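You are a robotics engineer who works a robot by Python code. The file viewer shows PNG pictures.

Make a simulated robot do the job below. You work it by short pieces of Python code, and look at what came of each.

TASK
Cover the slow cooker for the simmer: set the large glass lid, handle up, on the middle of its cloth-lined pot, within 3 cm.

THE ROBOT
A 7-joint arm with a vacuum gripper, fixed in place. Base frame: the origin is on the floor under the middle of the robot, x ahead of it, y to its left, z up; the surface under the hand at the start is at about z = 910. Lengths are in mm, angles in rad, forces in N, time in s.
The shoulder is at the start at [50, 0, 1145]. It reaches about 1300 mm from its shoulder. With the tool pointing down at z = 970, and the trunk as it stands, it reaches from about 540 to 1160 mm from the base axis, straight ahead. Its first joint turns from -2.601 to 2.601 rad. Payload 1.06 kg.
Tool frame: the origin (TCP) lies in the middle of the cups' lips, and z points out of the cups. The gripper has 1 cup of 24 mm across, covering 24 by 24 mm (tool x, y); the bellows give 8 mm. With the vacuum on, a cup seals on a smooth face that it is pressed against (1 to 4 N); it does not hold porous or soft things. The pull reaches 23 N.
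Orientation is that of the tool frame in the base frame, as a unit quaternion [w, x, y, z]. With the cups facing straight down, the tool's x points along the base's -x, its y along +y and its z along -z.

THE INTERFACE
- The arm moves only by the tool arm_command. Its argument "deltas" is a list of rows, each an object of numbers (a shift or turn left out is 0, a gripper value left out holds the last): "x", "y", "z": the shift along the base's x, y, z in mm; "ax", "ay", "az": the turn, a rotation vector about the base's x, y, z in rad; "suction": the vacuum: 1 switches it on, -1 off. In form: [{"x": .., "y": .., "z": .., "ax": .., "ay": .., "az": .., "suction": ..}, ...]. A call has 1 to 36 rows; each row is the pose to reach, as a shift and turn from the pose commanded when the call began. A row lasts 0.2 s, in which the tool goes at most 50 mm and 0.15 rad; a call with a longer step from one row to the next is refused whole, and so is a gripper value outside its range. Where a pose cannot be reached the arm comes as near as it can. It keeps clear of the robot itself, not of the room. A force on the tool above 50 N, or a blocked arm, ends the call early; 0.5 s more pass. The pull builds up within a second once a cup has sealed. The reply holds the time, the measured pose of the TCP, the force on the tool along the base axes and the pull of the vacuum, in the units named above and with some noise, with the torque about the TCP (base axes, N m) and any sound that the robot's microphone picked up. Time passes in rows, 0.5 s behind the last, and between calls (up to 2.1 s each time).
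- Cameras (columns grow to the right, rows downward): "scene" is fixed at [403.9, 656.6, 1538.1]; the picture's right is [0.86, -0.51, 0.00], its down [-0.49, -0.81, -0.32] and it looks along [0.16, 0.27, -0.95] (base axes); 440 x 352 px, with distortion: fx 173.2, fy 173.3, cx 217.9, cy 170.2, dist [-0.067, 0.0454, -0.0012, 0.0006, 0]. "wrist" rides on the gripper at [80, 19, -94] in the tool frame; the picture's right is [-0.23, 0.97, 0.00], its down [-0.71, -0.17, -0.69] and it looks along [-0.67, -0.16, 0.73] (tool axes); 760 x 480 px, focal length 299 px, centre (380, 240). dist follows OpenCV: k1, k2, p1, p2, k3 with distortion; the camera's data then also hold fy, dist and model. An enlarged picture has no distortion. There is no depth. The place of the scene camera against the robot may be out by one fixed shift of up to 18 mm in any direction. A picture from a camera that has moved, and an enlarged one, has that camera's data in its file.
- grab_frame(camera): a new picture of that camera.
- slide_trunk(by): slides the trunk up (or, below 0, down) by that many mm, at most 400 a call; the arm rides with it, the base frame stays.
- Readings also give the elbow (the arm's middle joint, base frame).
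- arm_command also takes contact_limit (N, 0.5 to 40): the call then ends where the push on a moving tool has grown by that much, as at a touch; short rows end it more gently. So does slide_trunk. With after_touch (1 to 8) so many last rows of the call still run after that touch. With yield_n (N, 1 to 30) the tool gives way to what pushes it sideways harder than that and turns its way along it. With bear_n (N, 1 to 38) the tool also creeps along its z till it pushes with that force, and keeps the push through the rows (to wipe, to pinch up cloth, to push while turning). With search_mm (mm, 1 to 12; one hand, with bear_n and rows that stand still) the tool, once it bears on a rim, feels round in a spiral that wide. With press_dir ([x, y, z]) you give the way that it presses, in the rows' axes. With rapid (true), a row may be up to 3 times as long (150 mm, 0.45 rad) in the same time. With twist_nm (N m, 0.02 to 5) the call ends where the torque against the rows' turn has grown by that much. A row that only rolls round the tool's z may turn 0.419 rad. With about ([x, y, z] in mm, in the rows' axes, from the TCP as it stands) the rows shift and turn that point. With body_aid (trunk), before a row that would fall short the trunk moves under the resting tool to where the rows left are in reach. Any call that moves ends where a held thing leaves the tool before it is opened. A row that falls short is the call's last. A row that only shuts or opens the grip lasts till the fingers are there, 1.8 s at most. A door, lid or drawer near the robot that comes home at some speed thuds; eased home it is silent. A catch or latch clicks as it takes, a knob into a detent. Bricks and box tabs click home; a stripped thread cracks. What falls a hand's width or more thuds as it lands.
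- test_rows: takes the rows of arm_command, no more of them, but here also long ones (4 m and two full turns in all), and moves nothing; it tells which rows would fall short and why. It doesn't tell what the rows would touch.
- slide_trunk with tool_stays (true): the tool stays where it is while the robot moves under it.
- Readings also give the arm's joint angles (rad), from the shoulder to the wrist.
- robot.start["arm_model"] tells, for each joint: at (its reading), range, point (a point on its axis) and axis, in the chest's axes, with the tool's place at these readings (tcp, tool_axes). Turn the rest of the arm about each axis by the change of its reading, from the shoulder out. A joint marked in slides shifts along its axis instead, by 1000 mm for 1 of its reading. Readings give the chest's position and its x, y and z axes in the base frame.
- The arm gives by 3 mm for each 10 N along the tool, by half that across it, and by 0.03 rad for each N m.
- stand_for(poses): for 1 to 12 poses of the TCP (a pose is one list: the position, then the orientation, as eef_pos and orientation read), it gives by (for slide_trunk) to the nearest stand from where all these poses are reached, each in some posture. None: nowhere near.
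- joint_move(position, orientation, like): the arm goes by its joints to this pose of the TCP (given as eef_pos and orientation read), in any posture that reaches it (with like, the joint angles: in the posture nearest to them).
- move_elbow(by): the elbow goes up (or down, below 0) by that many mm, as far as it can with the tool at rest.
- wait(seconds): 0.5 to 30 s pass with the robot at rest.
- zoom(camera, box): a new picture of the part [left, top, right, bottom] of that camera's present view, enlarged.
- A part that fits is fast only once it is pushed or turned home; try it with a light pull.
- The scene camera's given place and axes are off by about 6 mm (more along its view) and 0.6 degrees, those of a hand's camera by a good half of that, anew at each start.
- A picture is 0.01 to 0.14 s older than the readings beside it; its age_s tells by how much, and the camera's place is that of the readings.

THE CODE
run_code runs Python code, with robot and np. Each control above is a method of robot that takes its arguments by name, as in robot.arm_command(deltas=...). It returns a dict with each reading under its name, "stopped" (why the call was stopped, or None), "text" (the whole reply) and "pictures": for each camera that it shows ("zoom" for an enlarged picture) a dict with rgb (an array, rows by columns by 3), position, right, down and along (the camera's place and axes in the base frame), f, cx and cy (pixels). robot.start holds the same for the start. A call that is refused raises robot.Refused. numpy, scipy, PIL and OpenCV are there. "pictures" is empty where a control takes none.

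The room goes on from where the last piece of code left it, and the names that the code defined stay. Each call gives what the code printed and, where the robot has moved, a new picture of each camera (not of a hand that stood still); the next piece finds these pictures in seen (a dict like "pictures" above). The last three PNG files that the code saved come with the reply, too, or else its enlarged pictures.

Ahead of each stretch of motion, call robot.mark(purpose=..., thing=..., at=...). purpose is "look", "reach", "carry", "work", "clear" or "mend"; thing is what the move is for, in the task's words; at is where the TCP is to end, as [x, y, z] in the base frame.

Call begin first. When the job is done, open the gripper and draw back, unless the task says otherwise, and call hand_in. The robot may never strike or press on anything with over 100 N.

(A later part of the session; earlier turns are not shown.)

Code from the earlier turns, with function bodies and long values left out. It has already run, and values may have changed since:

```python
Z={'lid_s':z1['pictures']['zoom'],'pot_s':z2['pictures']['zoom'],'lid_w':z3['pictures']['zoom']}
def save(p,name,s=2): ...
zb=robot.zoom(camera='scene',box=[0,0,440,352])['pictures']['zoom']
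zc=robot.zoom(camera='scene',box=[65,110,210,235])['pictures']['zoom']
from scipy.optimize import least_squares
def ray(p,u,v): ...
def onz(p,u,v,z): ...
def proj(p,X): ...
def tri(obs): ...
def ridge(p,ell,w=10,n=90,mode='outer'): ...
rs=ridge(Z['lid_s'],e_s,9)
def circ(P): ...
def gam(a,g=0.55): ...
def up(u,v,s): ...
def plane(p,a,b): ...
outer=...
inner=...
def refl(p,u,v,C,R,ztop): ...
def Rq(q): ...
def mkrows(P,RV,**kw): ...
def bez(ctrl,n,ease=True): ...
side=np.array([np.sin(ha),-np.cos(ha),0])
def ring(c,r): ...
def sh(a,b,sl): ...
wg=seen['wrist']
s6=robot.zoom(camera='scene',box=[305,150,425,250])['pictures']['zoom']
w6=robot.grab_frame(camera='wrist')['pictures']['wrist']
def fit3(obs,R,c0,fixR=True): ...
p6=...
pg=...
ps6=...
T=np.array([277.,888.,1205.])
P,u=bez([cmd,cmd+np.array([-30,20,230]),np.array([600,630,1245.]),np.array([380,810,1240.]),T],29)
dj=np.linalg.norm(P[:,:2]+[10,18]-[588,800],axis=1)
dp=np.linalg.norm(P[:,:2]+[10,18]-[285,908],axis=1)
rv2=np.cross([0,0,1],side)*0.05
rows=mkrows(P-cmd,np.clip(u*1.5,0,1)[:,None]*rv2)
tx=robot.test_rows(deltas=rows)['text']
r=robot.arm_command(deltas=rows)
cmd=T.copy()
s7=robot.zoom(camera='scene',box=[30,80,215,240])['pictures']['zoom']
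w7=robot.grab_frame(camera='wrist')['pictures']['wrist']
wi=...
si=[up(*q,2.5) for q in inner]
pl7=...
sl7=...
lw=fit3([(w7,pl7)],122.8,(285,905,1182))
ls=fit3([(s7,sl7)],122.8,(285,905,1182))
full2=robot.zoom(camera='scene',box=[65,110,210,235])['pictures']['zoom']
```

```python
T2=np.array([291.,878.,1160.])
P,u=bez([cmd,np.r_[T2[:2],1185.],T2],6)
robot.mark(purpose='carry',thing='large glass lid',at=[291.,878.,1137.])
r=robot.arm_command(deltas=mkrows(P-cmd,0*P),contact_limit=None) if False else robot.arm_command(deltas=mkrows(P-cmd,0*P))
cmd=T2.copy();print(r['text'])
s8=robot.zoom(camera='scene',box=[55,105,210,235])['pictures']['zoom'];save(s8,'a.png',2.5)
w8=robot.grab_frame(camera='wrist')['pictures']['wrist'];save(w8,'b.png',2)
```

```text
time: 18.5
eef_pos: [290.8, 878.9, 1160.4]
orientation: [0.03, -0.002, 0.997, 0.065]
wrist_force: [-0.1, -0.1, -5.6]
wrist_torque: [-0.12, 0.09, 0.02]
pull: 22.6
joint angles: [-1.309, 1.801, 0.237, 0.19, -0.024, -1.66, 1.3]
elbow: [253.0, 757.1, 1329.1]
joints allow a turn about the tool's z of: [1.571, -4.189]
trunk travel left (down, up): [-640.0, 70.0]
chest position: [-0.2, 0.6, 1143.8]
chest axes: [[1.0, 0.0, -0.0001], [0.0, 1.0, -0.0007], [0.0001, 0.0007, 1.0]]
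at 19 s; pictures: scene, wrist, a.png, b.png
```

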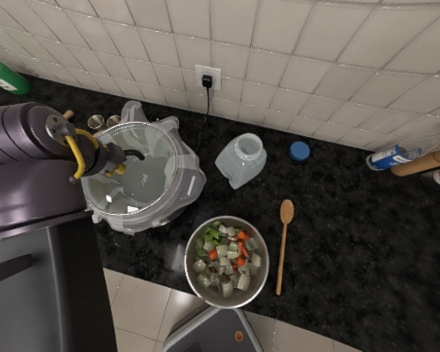

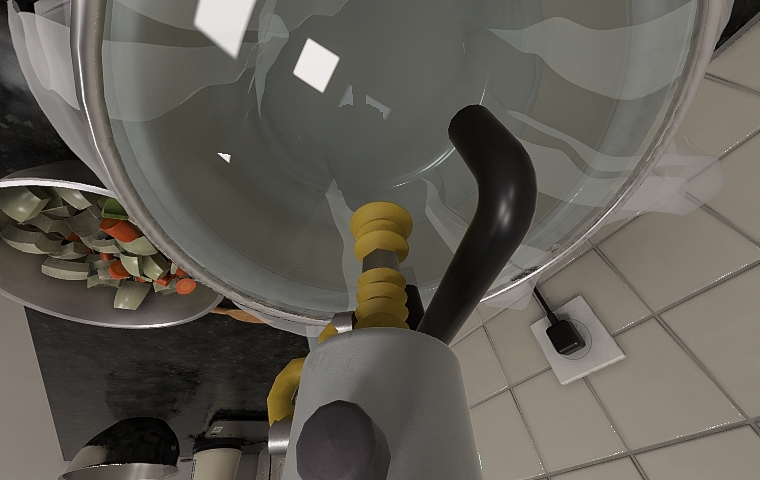

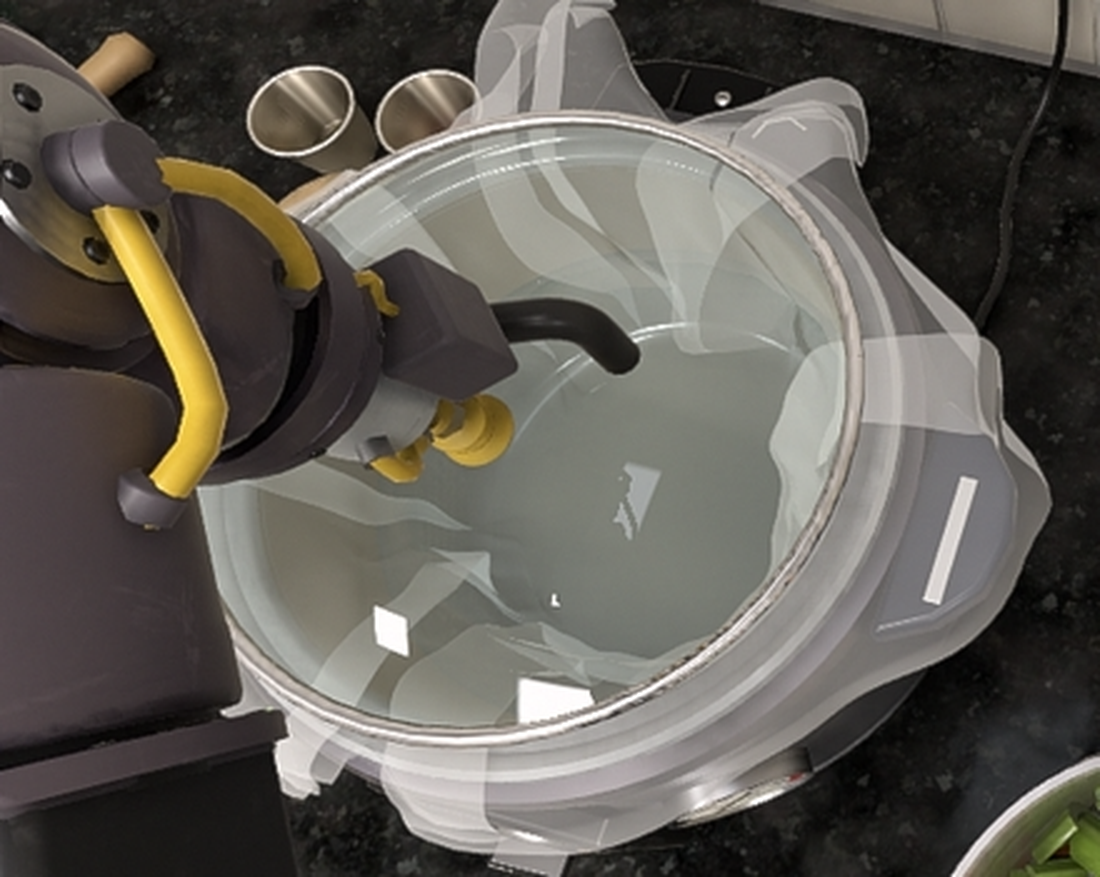

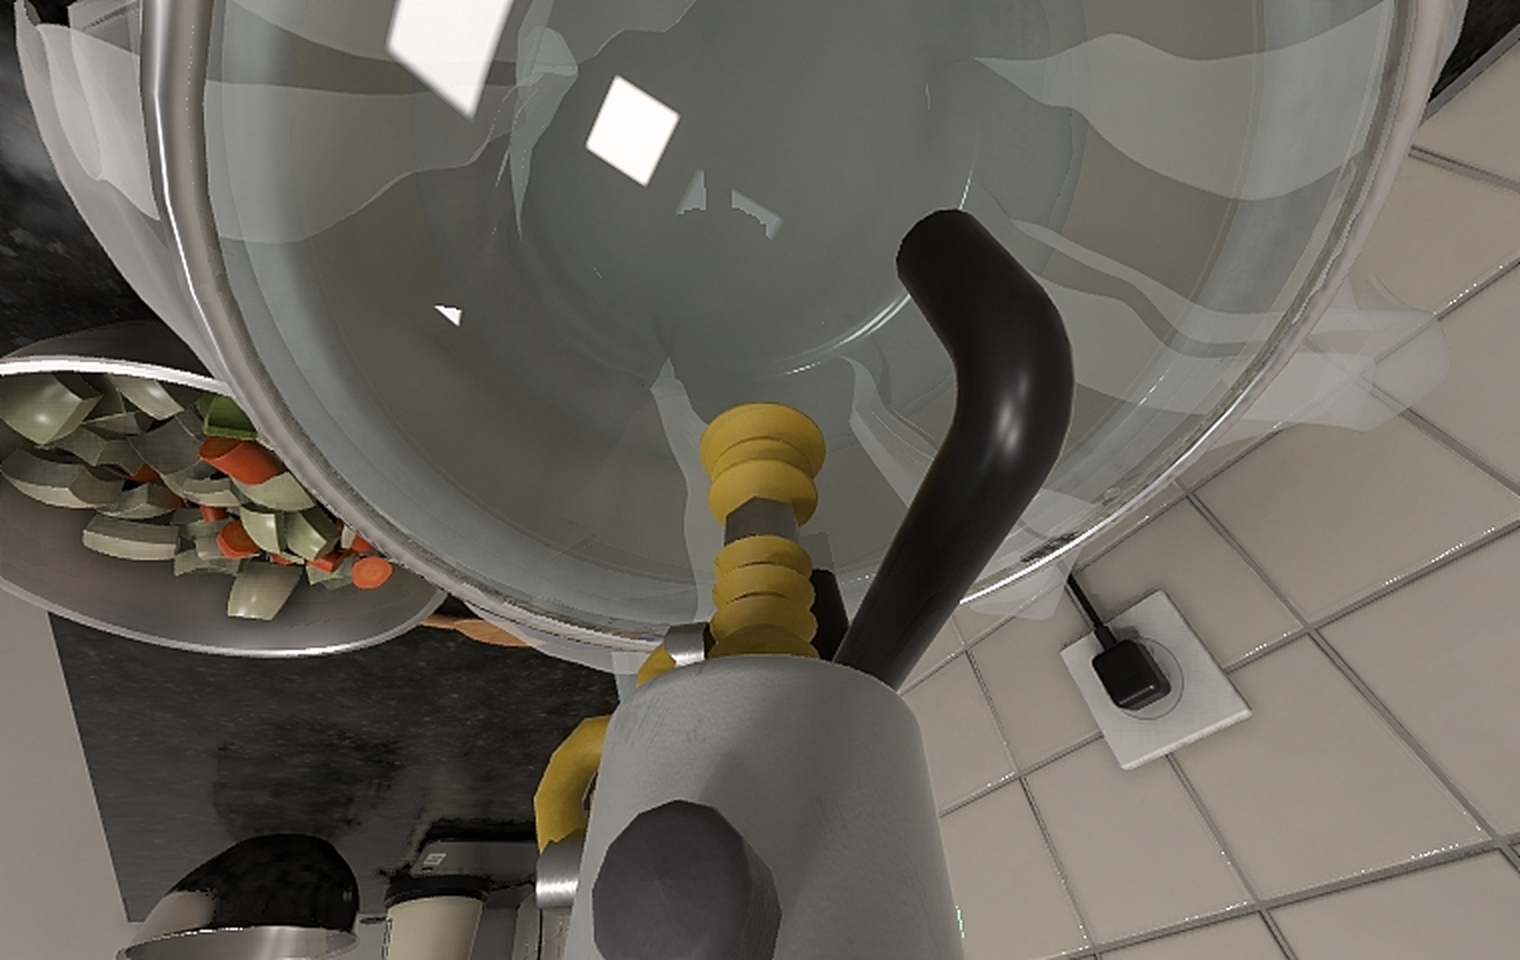

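```python
wi8=[up(*q,2) for q in [(263,70),(270,160),(298,265),(345,360),(410,445),(490,515),(590,565),(685,586),(870,562),(1160,320),(1205,230),(1225,130),(1228,20)]]
sl8=[up(*q,2.5) for q in [(245,650),(310,705),(400,735),(490,738),(600,712),(700,657),(780,580),(835,480),(855,380),(838,280),(785,195),(700,140),(590,118),(480,126),(390,163),(325,208)]]
print('lid wrist',fit3([(w8,pl7)],122.8,(295,895,1140)),'\nlid scene',fit3([(s8,sl8)],122.8,(290,900,1140)))
for z in (1100,1105,1110,1115):
    print(z,circ(np.array([onz(w8,*q,z) for q in wi8])),circ(np.array([onz(w7,*q,z) for q in wi])),circ(np.array([onz(zc,*q,z) for q in si])))
```

```text
lid wrist (array([2.95111e+02, 8.97162e+02, 1.13778e+03, 4.00000e-03, 1.00000e-03]), np.float64(0.77)) 
lid scene (array([ 2.885950e+02,  9.000800e+02,  1.141763e+03, -2.000000e-03,
        9.000000e-03]), np.float64(0.48))
1100 (array([303.4, 891.7, 123. ]), np.float64(1.62)) (array([299.1, 893.7, 122.9]), np.float64(1.31)) (array([285.5, 908. , 120.2]), np.float64(1.37))
1105 (array([300.2, 891.5, 119. ]), np.float64(1.56)) (array([296.4, 893.7, 119.8]), np.float64(1.27)) (array([286.9, 905.2, 118.8]), np.float64(1.35))
1110 (array([297. , 891.3, 115. ]), np.float64(1.51)) (array([293.6, 893.6, 116.7]), np.float64(1.24)) (array([288.2, 902.3, 117.4]), np.float64(1.34))
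1115 (array([293.8, 891.1, 110.9]), np.float64(1.46)) (array([290.9, 893.6, 113.6]), np.float64(1.2)) (array([289.6, 899.4, 116. ]), np.float64(1.32))
at 19 s; pictures: none, as the robot has not moved
```

```python
dz=np.array([4,8,12,15,18,20.5,23,25.5,28,30.5,33,35.5,38,40.5,43])
k=np.clip(dz/10,0,1)
P=np.c_[1.5*k,-2*k,-dz]
robot.mark(purpose='carry',thing='large glass lid',at=[292.5,876.,1136.])
r=robot.arm_command(deltas=mkrows(P,0*P),contact_limit=6)
print(r['text'])
s9=robot.zoom(camera='scene',box=[55,105,210,235])['pictures']['zoom'];save(s9,'a.png',2.5)
```

```text
time: 20.4
eef_pos: [293.7, 875.7, 1146.6]
orientation: [0.032, -0.002, 0.997, 0.065]
wrist_force: [-0.4, -0.2, -3.1]
wrist_torque: [-0.08, -0.05, -0.03]
pull: 22.8
joint angles: [-1.306, 1.787, 0.234, 0.187, -0.026, -1.642, 1.299]
elbow: [256.9, 755.0, 1317.5]
joints allow a turn about the tool's z of: [1.571, -4.189]
trunk travel left (down, up): [-640.0, 70.0]
chest position: [-0.2, 0.4, 1143.8]
chest axes: [[1.0, 0.0, -0.0001], [0.0, 1.0, -0.0004], [0.0001, 0.0004, 1.0]]
stopped in row 7: the force on the tool changed by as much as was asked; the commanded pose now lies on the row's line, as far along as the tool got
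at 21 s; pictures: scene, wrist, a.png
```

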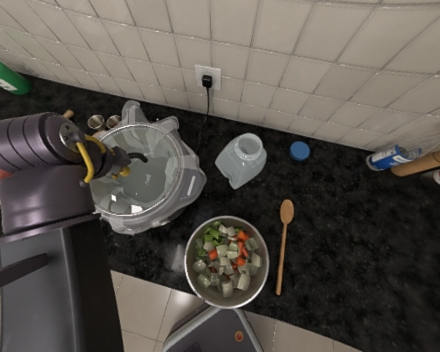

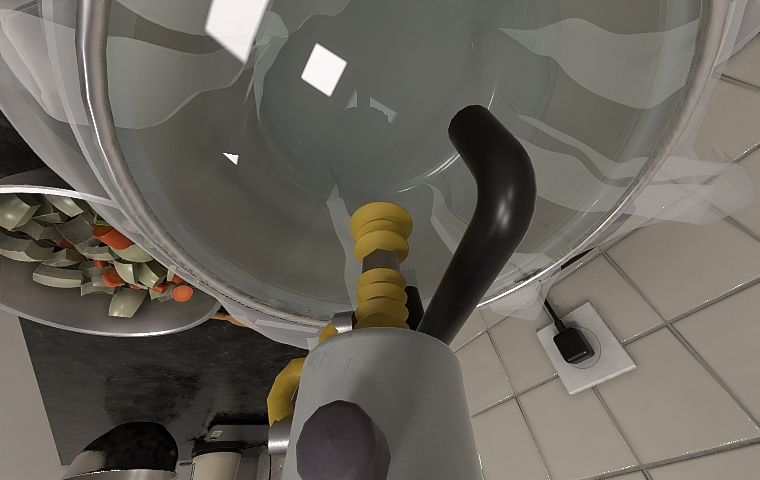

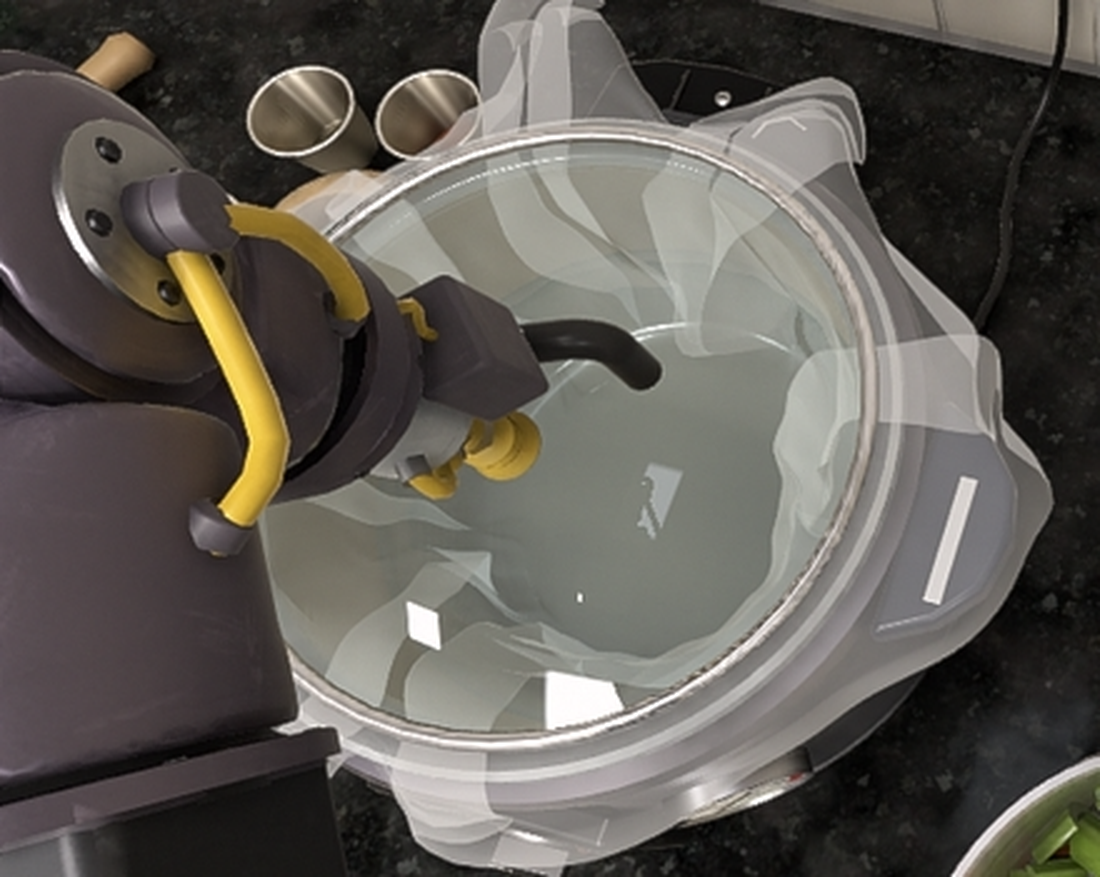

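```python
dz=np.arange(1,13)*1.0
P=np.c_[0*dz,0*dz,-dz]
robot.mark(purpose='carry',thing='large glass lid',at=[293.,876.,1142.])
r=robot.arm_command(deltas=mkrows(P,0*P),contact_limit=5)
print(r['text'])
s10=robot.zoom(camera='scene',box=[55,105,210,235])['pictures']['zoom'];save(s10,'a.png',2.5)
w10=robot.grab_frame(camera='wrist')['pictures']['wrist'];save(w10,'b.png',2)
```

```text
time: 22.1
eef_pos: [293.8, 875.3, 1146.6]
orientation: [0.031, -0.002, 0.997, 0.066]
wrist_force: [-1.3, 0.5, -2.9]
wrist_torque: [-0.09, -0.05, -0.01]
pull: 22.5
joint angles: [-1.306, 1.787, 0.234, 0.187, -0.026, -1.642, 1.299]
elbow: [256.9, 755.0, 1317.5]
joints allow a turn about the tool's z of: [1.571, -4.189]
trunk travel left (down, up): [-640.0, 70.0]
chest position: [-0.3, 0.3, 1143.8]
chest axes: [[1.0, 0.0, 0.0], [0.0, 1.0, -0.0004], [0.0, 0.0004, 1.0]]
stopped in row 4: the force on the tool changed by as much as was asked; the commanded pose now lies on the row's line, as far along as the tool got
at 22 s; pictures: scene, wrist, a.png, b.png
```

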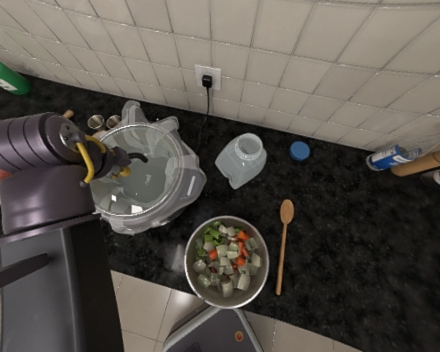

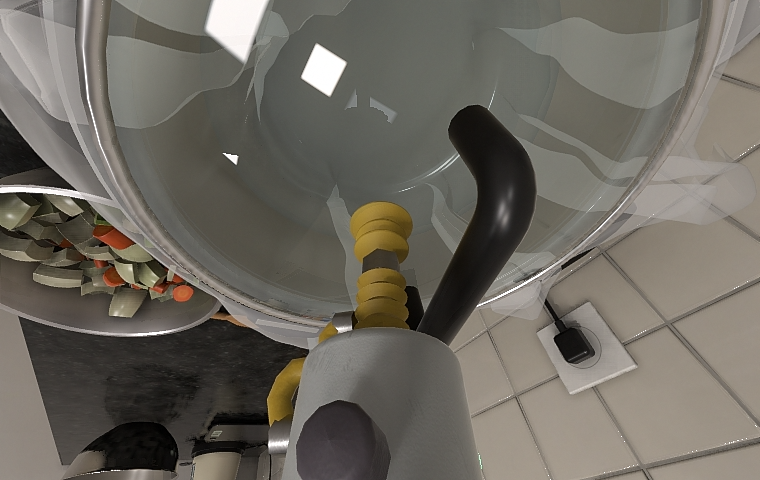

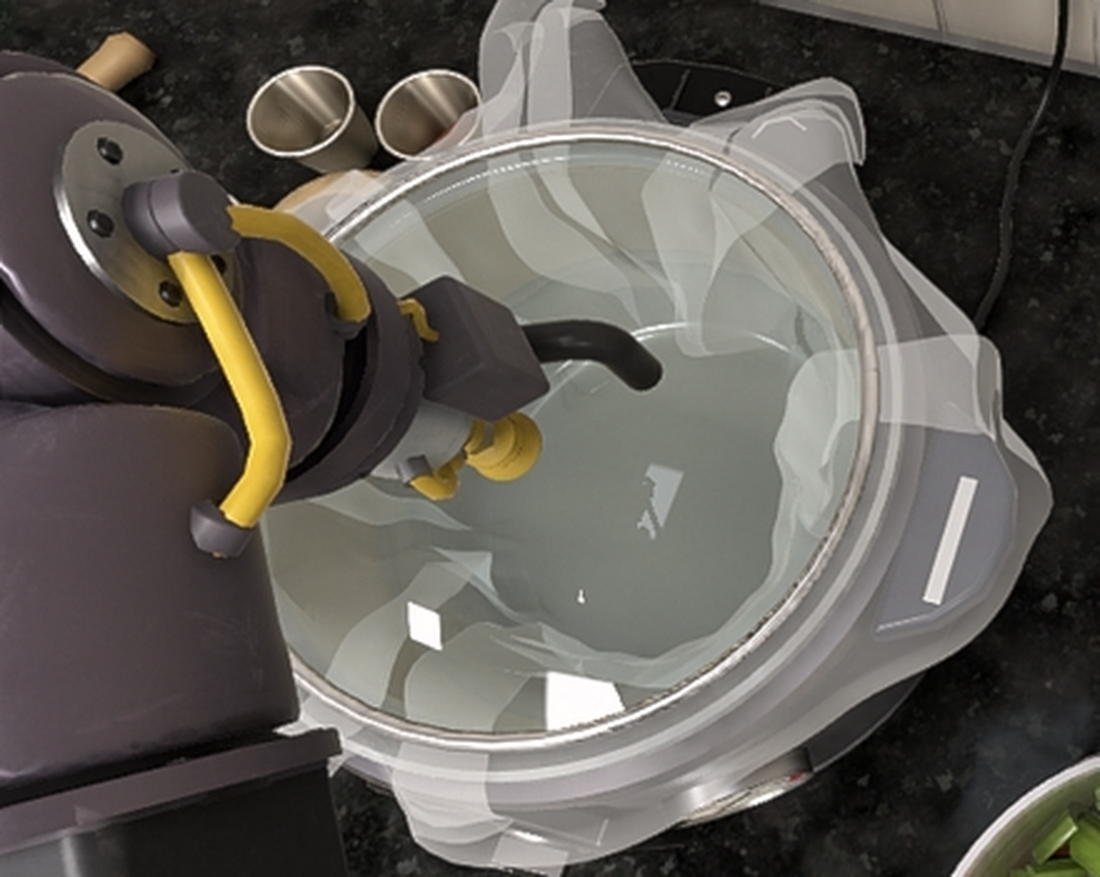

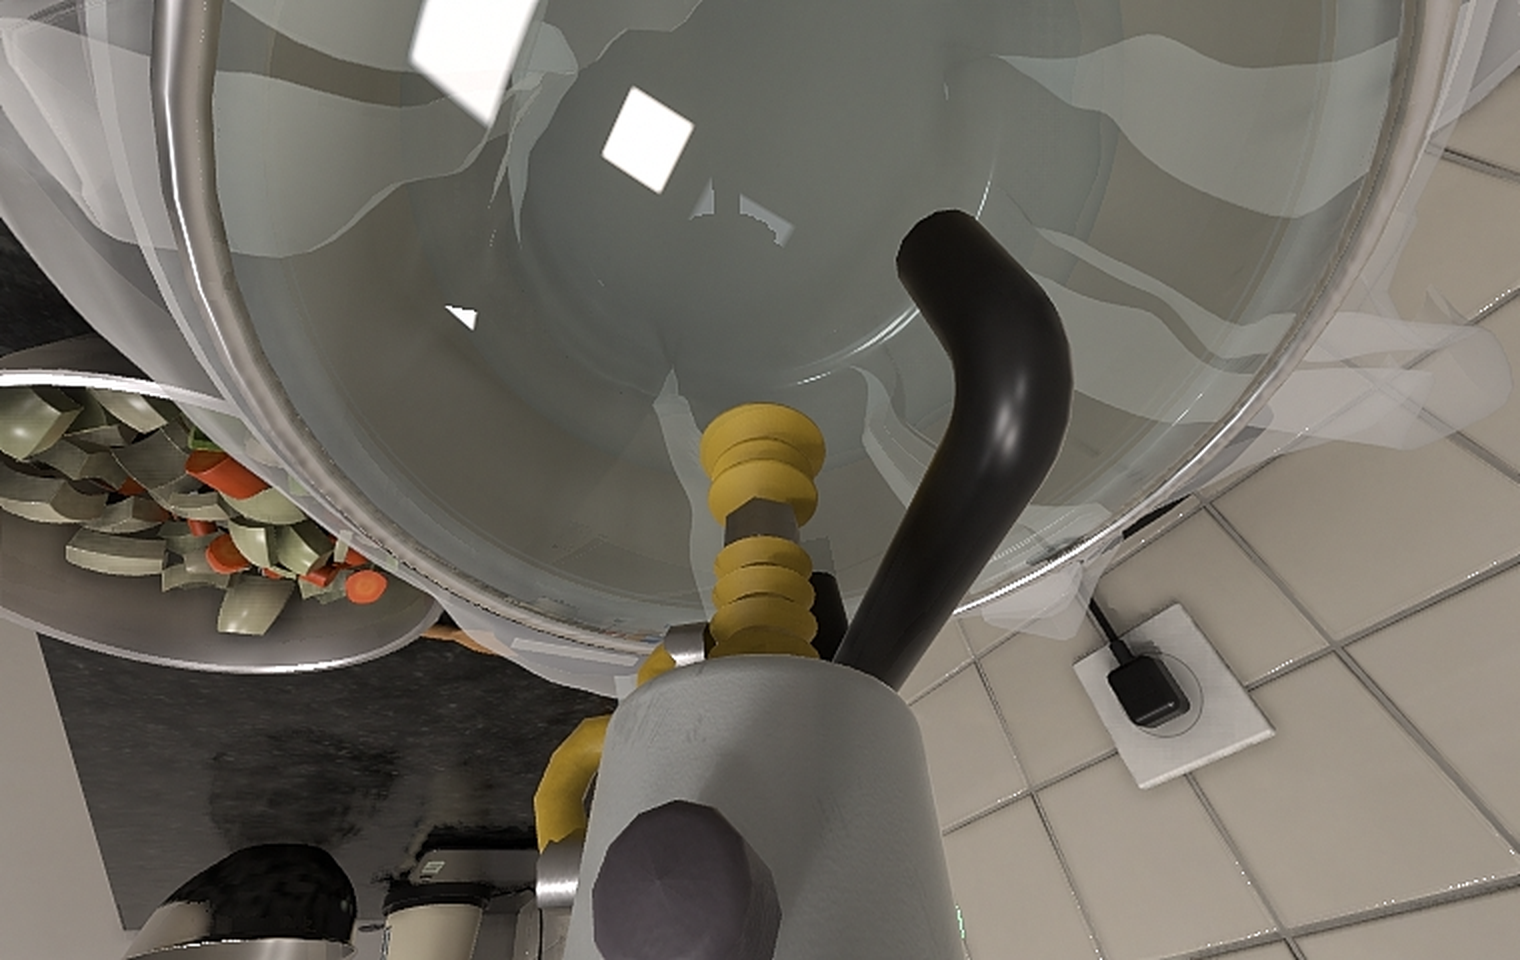

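```python
cur=np.array(r['eef_pos']);E=np.array([205.,775.,1250.])
robot.mark(purpose='clear',thing='large glass lid',at=[float(x) for x in E])
r=robot.arm_command(deltas=[dict(z=-0.5,suction=-1),dict(z=-0.5,suction=-1)])
print(r['text'])
assert r['pull']<1.5
n2=side*np.sin(0.144)+np.array([0,0,np.cos(0.144)])
P,u=bez([cur,cur+n2*80,cur+n2*100,E],9)
r=robot.arm_command(deltas=mkrows(P-cur,0*P))
print(r['text'])
s11=robot.zoom(camera='scene',box=[65,110,210,235])['pictures']['zoom'];save(s11,'a.png',2.5)
w11=robot.grab_frame(camera='wrist')['pictures']['wrist'];save(w11,'b.png',2)
full=robot.zoom(camera='scene',box=[0,0,440,352])['pictures']['zoom']
save(np.clip(np.abs(full['rgb'].astype(float)-zb['rgb']).mean(2)*4,0,255).astype(np.uint8),'c.png',2)
```

```text
time: 23.8
eef_pos: [294.0, 875.9, 1144.6]
orientation: [0.031, -0.002, 0.997, 0.066]
wrist_force: [-0.1, -0.2, 0.1]
wrist_torque: [0.01, 0.02, 0.01]
pull: 0.0
joint angles: [-1.306, 1.785, 0.234, 0.188, -0.026, -1.641, 1.299]
elbow: [258.7, 754.5, 1314.3]
joints allow a turn about the tool's z of: [1.571, -4.189]
trunk travel left (down, up): [-640.0, 70.0]
chest position: [-0.3, 0.1, 1143.9]
chest axes: [[1.0, 0.0, 0.0], [0.0, 1.0, -0.0002], [0.0, 0.0002, 1.0]]
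time: 26.0
eef_pos: [203.7, 776.0, 1246.7]
orientation: [0.032, -0.003, 0.997, 0.065]
wrist_force: [-0.5, 0.7, 0.1]
wrist_torque: [0.01, 0.0, 0.01]
pull: 0.1
joint angles: [-1.384, 1.939, 0.19, 0.147, -0.038, -1.796, 1.368]
elbow: [173.7, 657.9, 1403.5]
joints allow a turn about the tool's z of: [1.571, -4.363]
trunk travel left (down, up): [-640.0, 70.0]
chest position: [-0.4, 0.1, 1143.9]
chest axes: [[1.0, 0.0, 0.0001], [0.0, 1.0, -0.0002], [-0.0001, 0.0002, 1.0]]
at 26 s; pictures: scene, wrist, a.png, b.png, c.png
```

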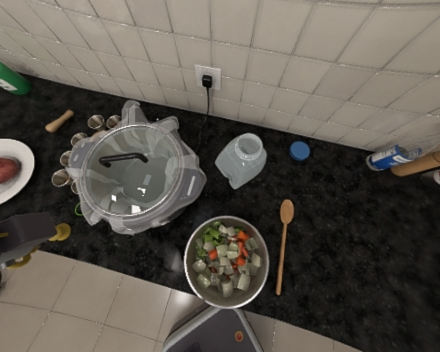

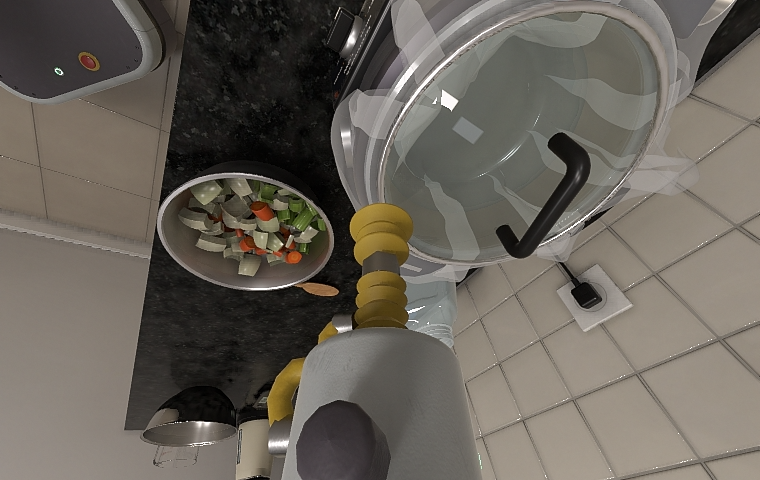

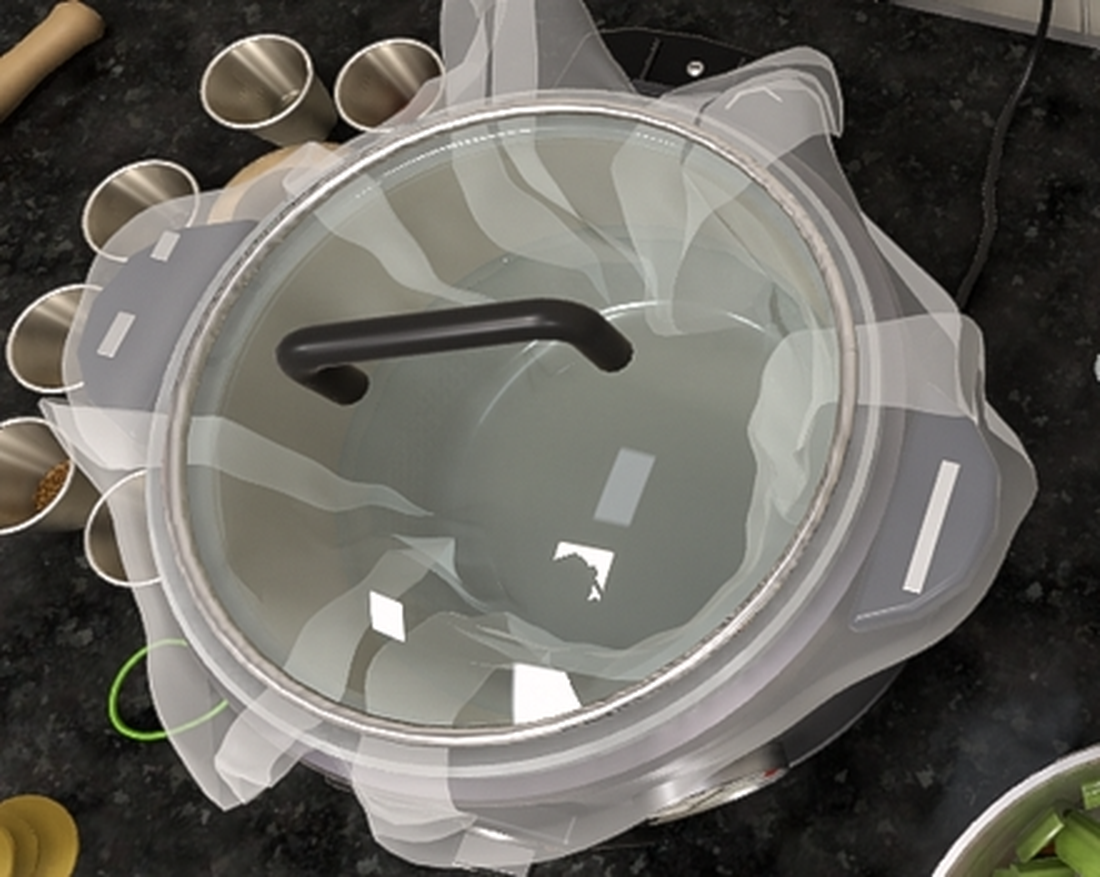

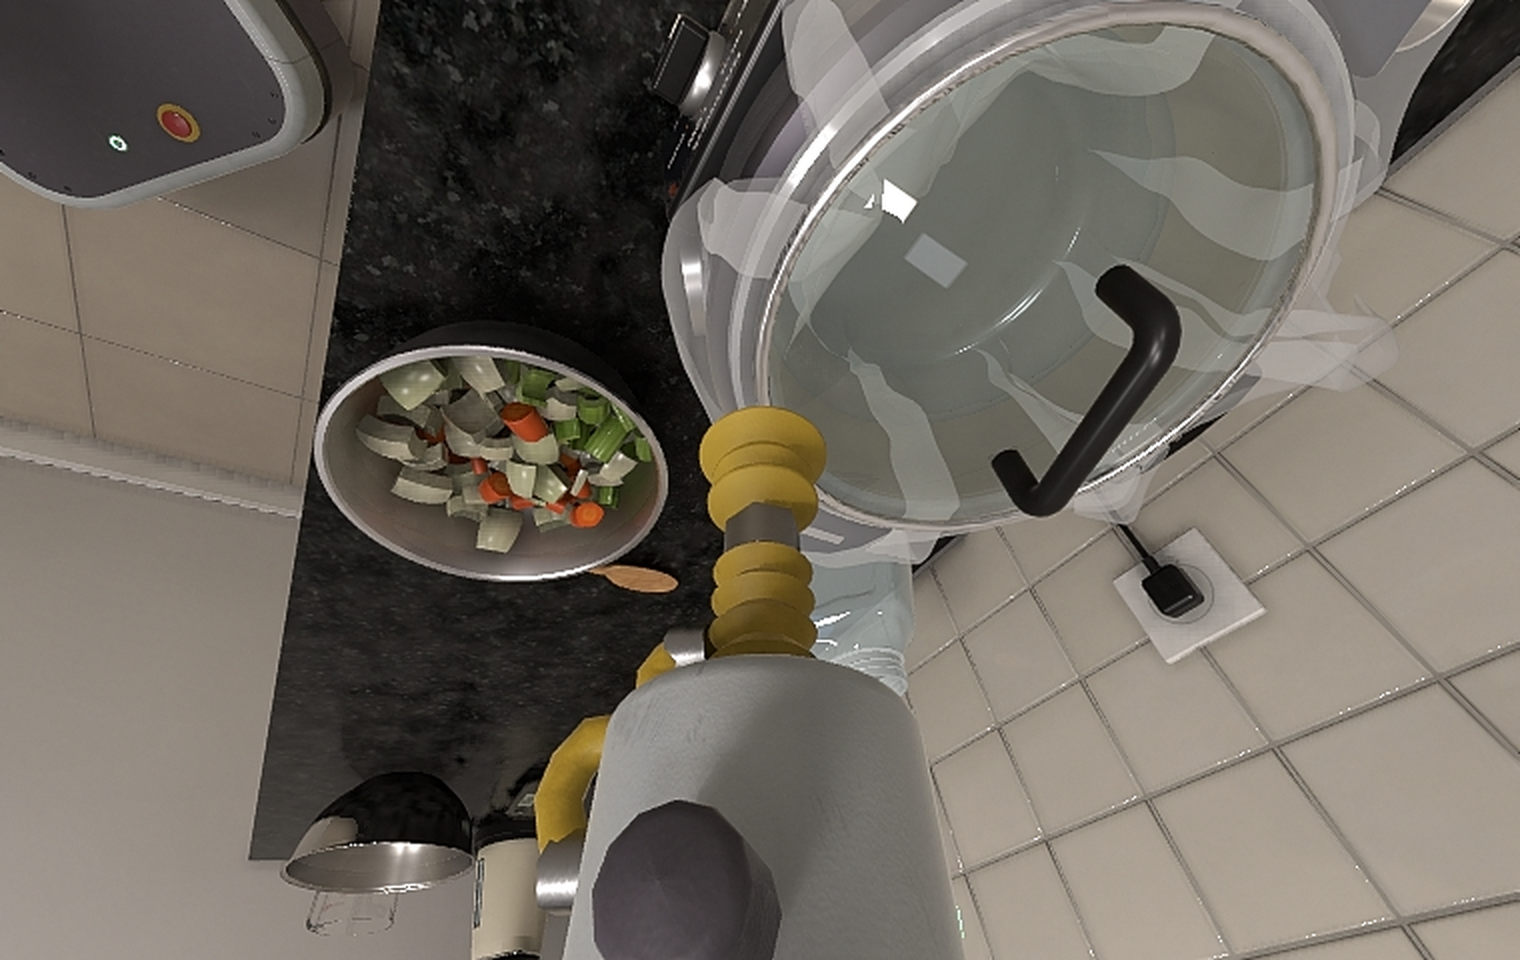

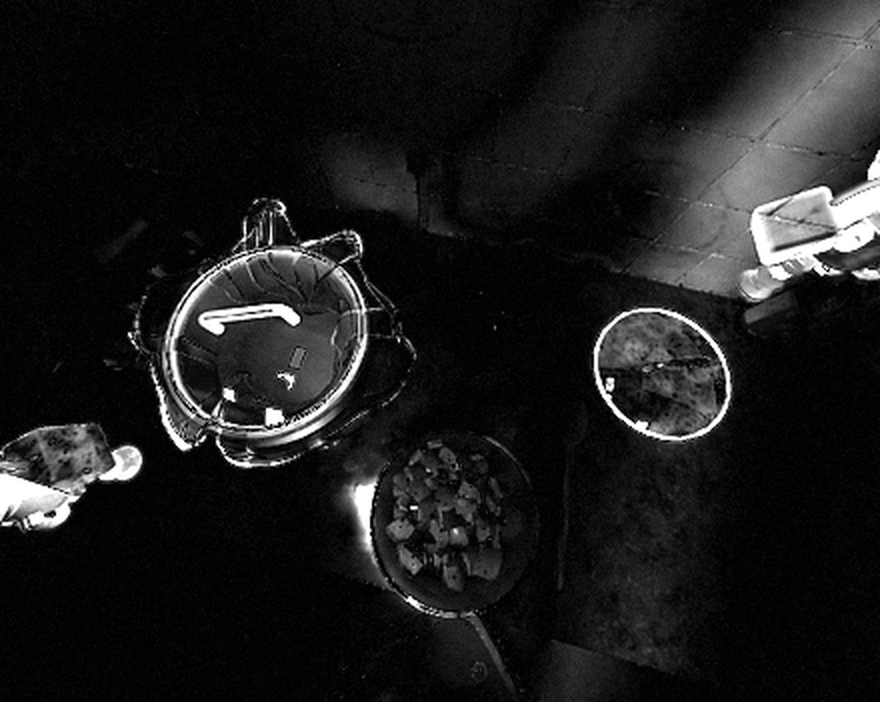

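```python
sl=[up(*q,2.5) for q in [(176,470),(190,375),(235,275),(310,190),(400,137),(540,104),(660,115),(760,170),(825,255),(848,360),(835,470),(785,575),(700,660),(600,715),(480,738),(370,722),(270,665),(200,575)]]
wl=[up(*q,2) for q in [(765,370),(782,270),(840,175),(930,98),(1040,42),(1150,15),(1250,35),(1315,105),(1325,200),(1290,300),(1220,392),(1140,462),(980,520),(900,524),(830,503)]]
a=fit3([(s11,sl)],122.8,(290,900,1125));b=fit3([(w11,wl)],122.8,(295,895,1125));print(a,b)
for nm,L,z in (('inner',inner,1111),('outer',outer,1118)):
    c=circ(np.array([onz(zc,*up(*q,2.5),z) for q in L]))[0];print(nm,c,'offset',np.linalg.norm(c[:2]-a[0][:2]).round(1))
```

```text
(array([ 2.911570e+02,  8.988090e+02,  1.124806e+03, -1.700000e-02,
       -5.000000e-02]), np.float64(0.61)) (array([ 3.011090e+02,  8.962640e+02,  1.122539e+03,  7.000000e-03,
       -1.600000e-02]), np.float64(1.39))
inner [288.5 901.7 117.1] offset 3.9
outer [289.2 901.4 136.3] offset 3.2
at 26 s; pictures: none, as the robot has not moved
```

Request:
hand_in()

```text
Handed in.
```

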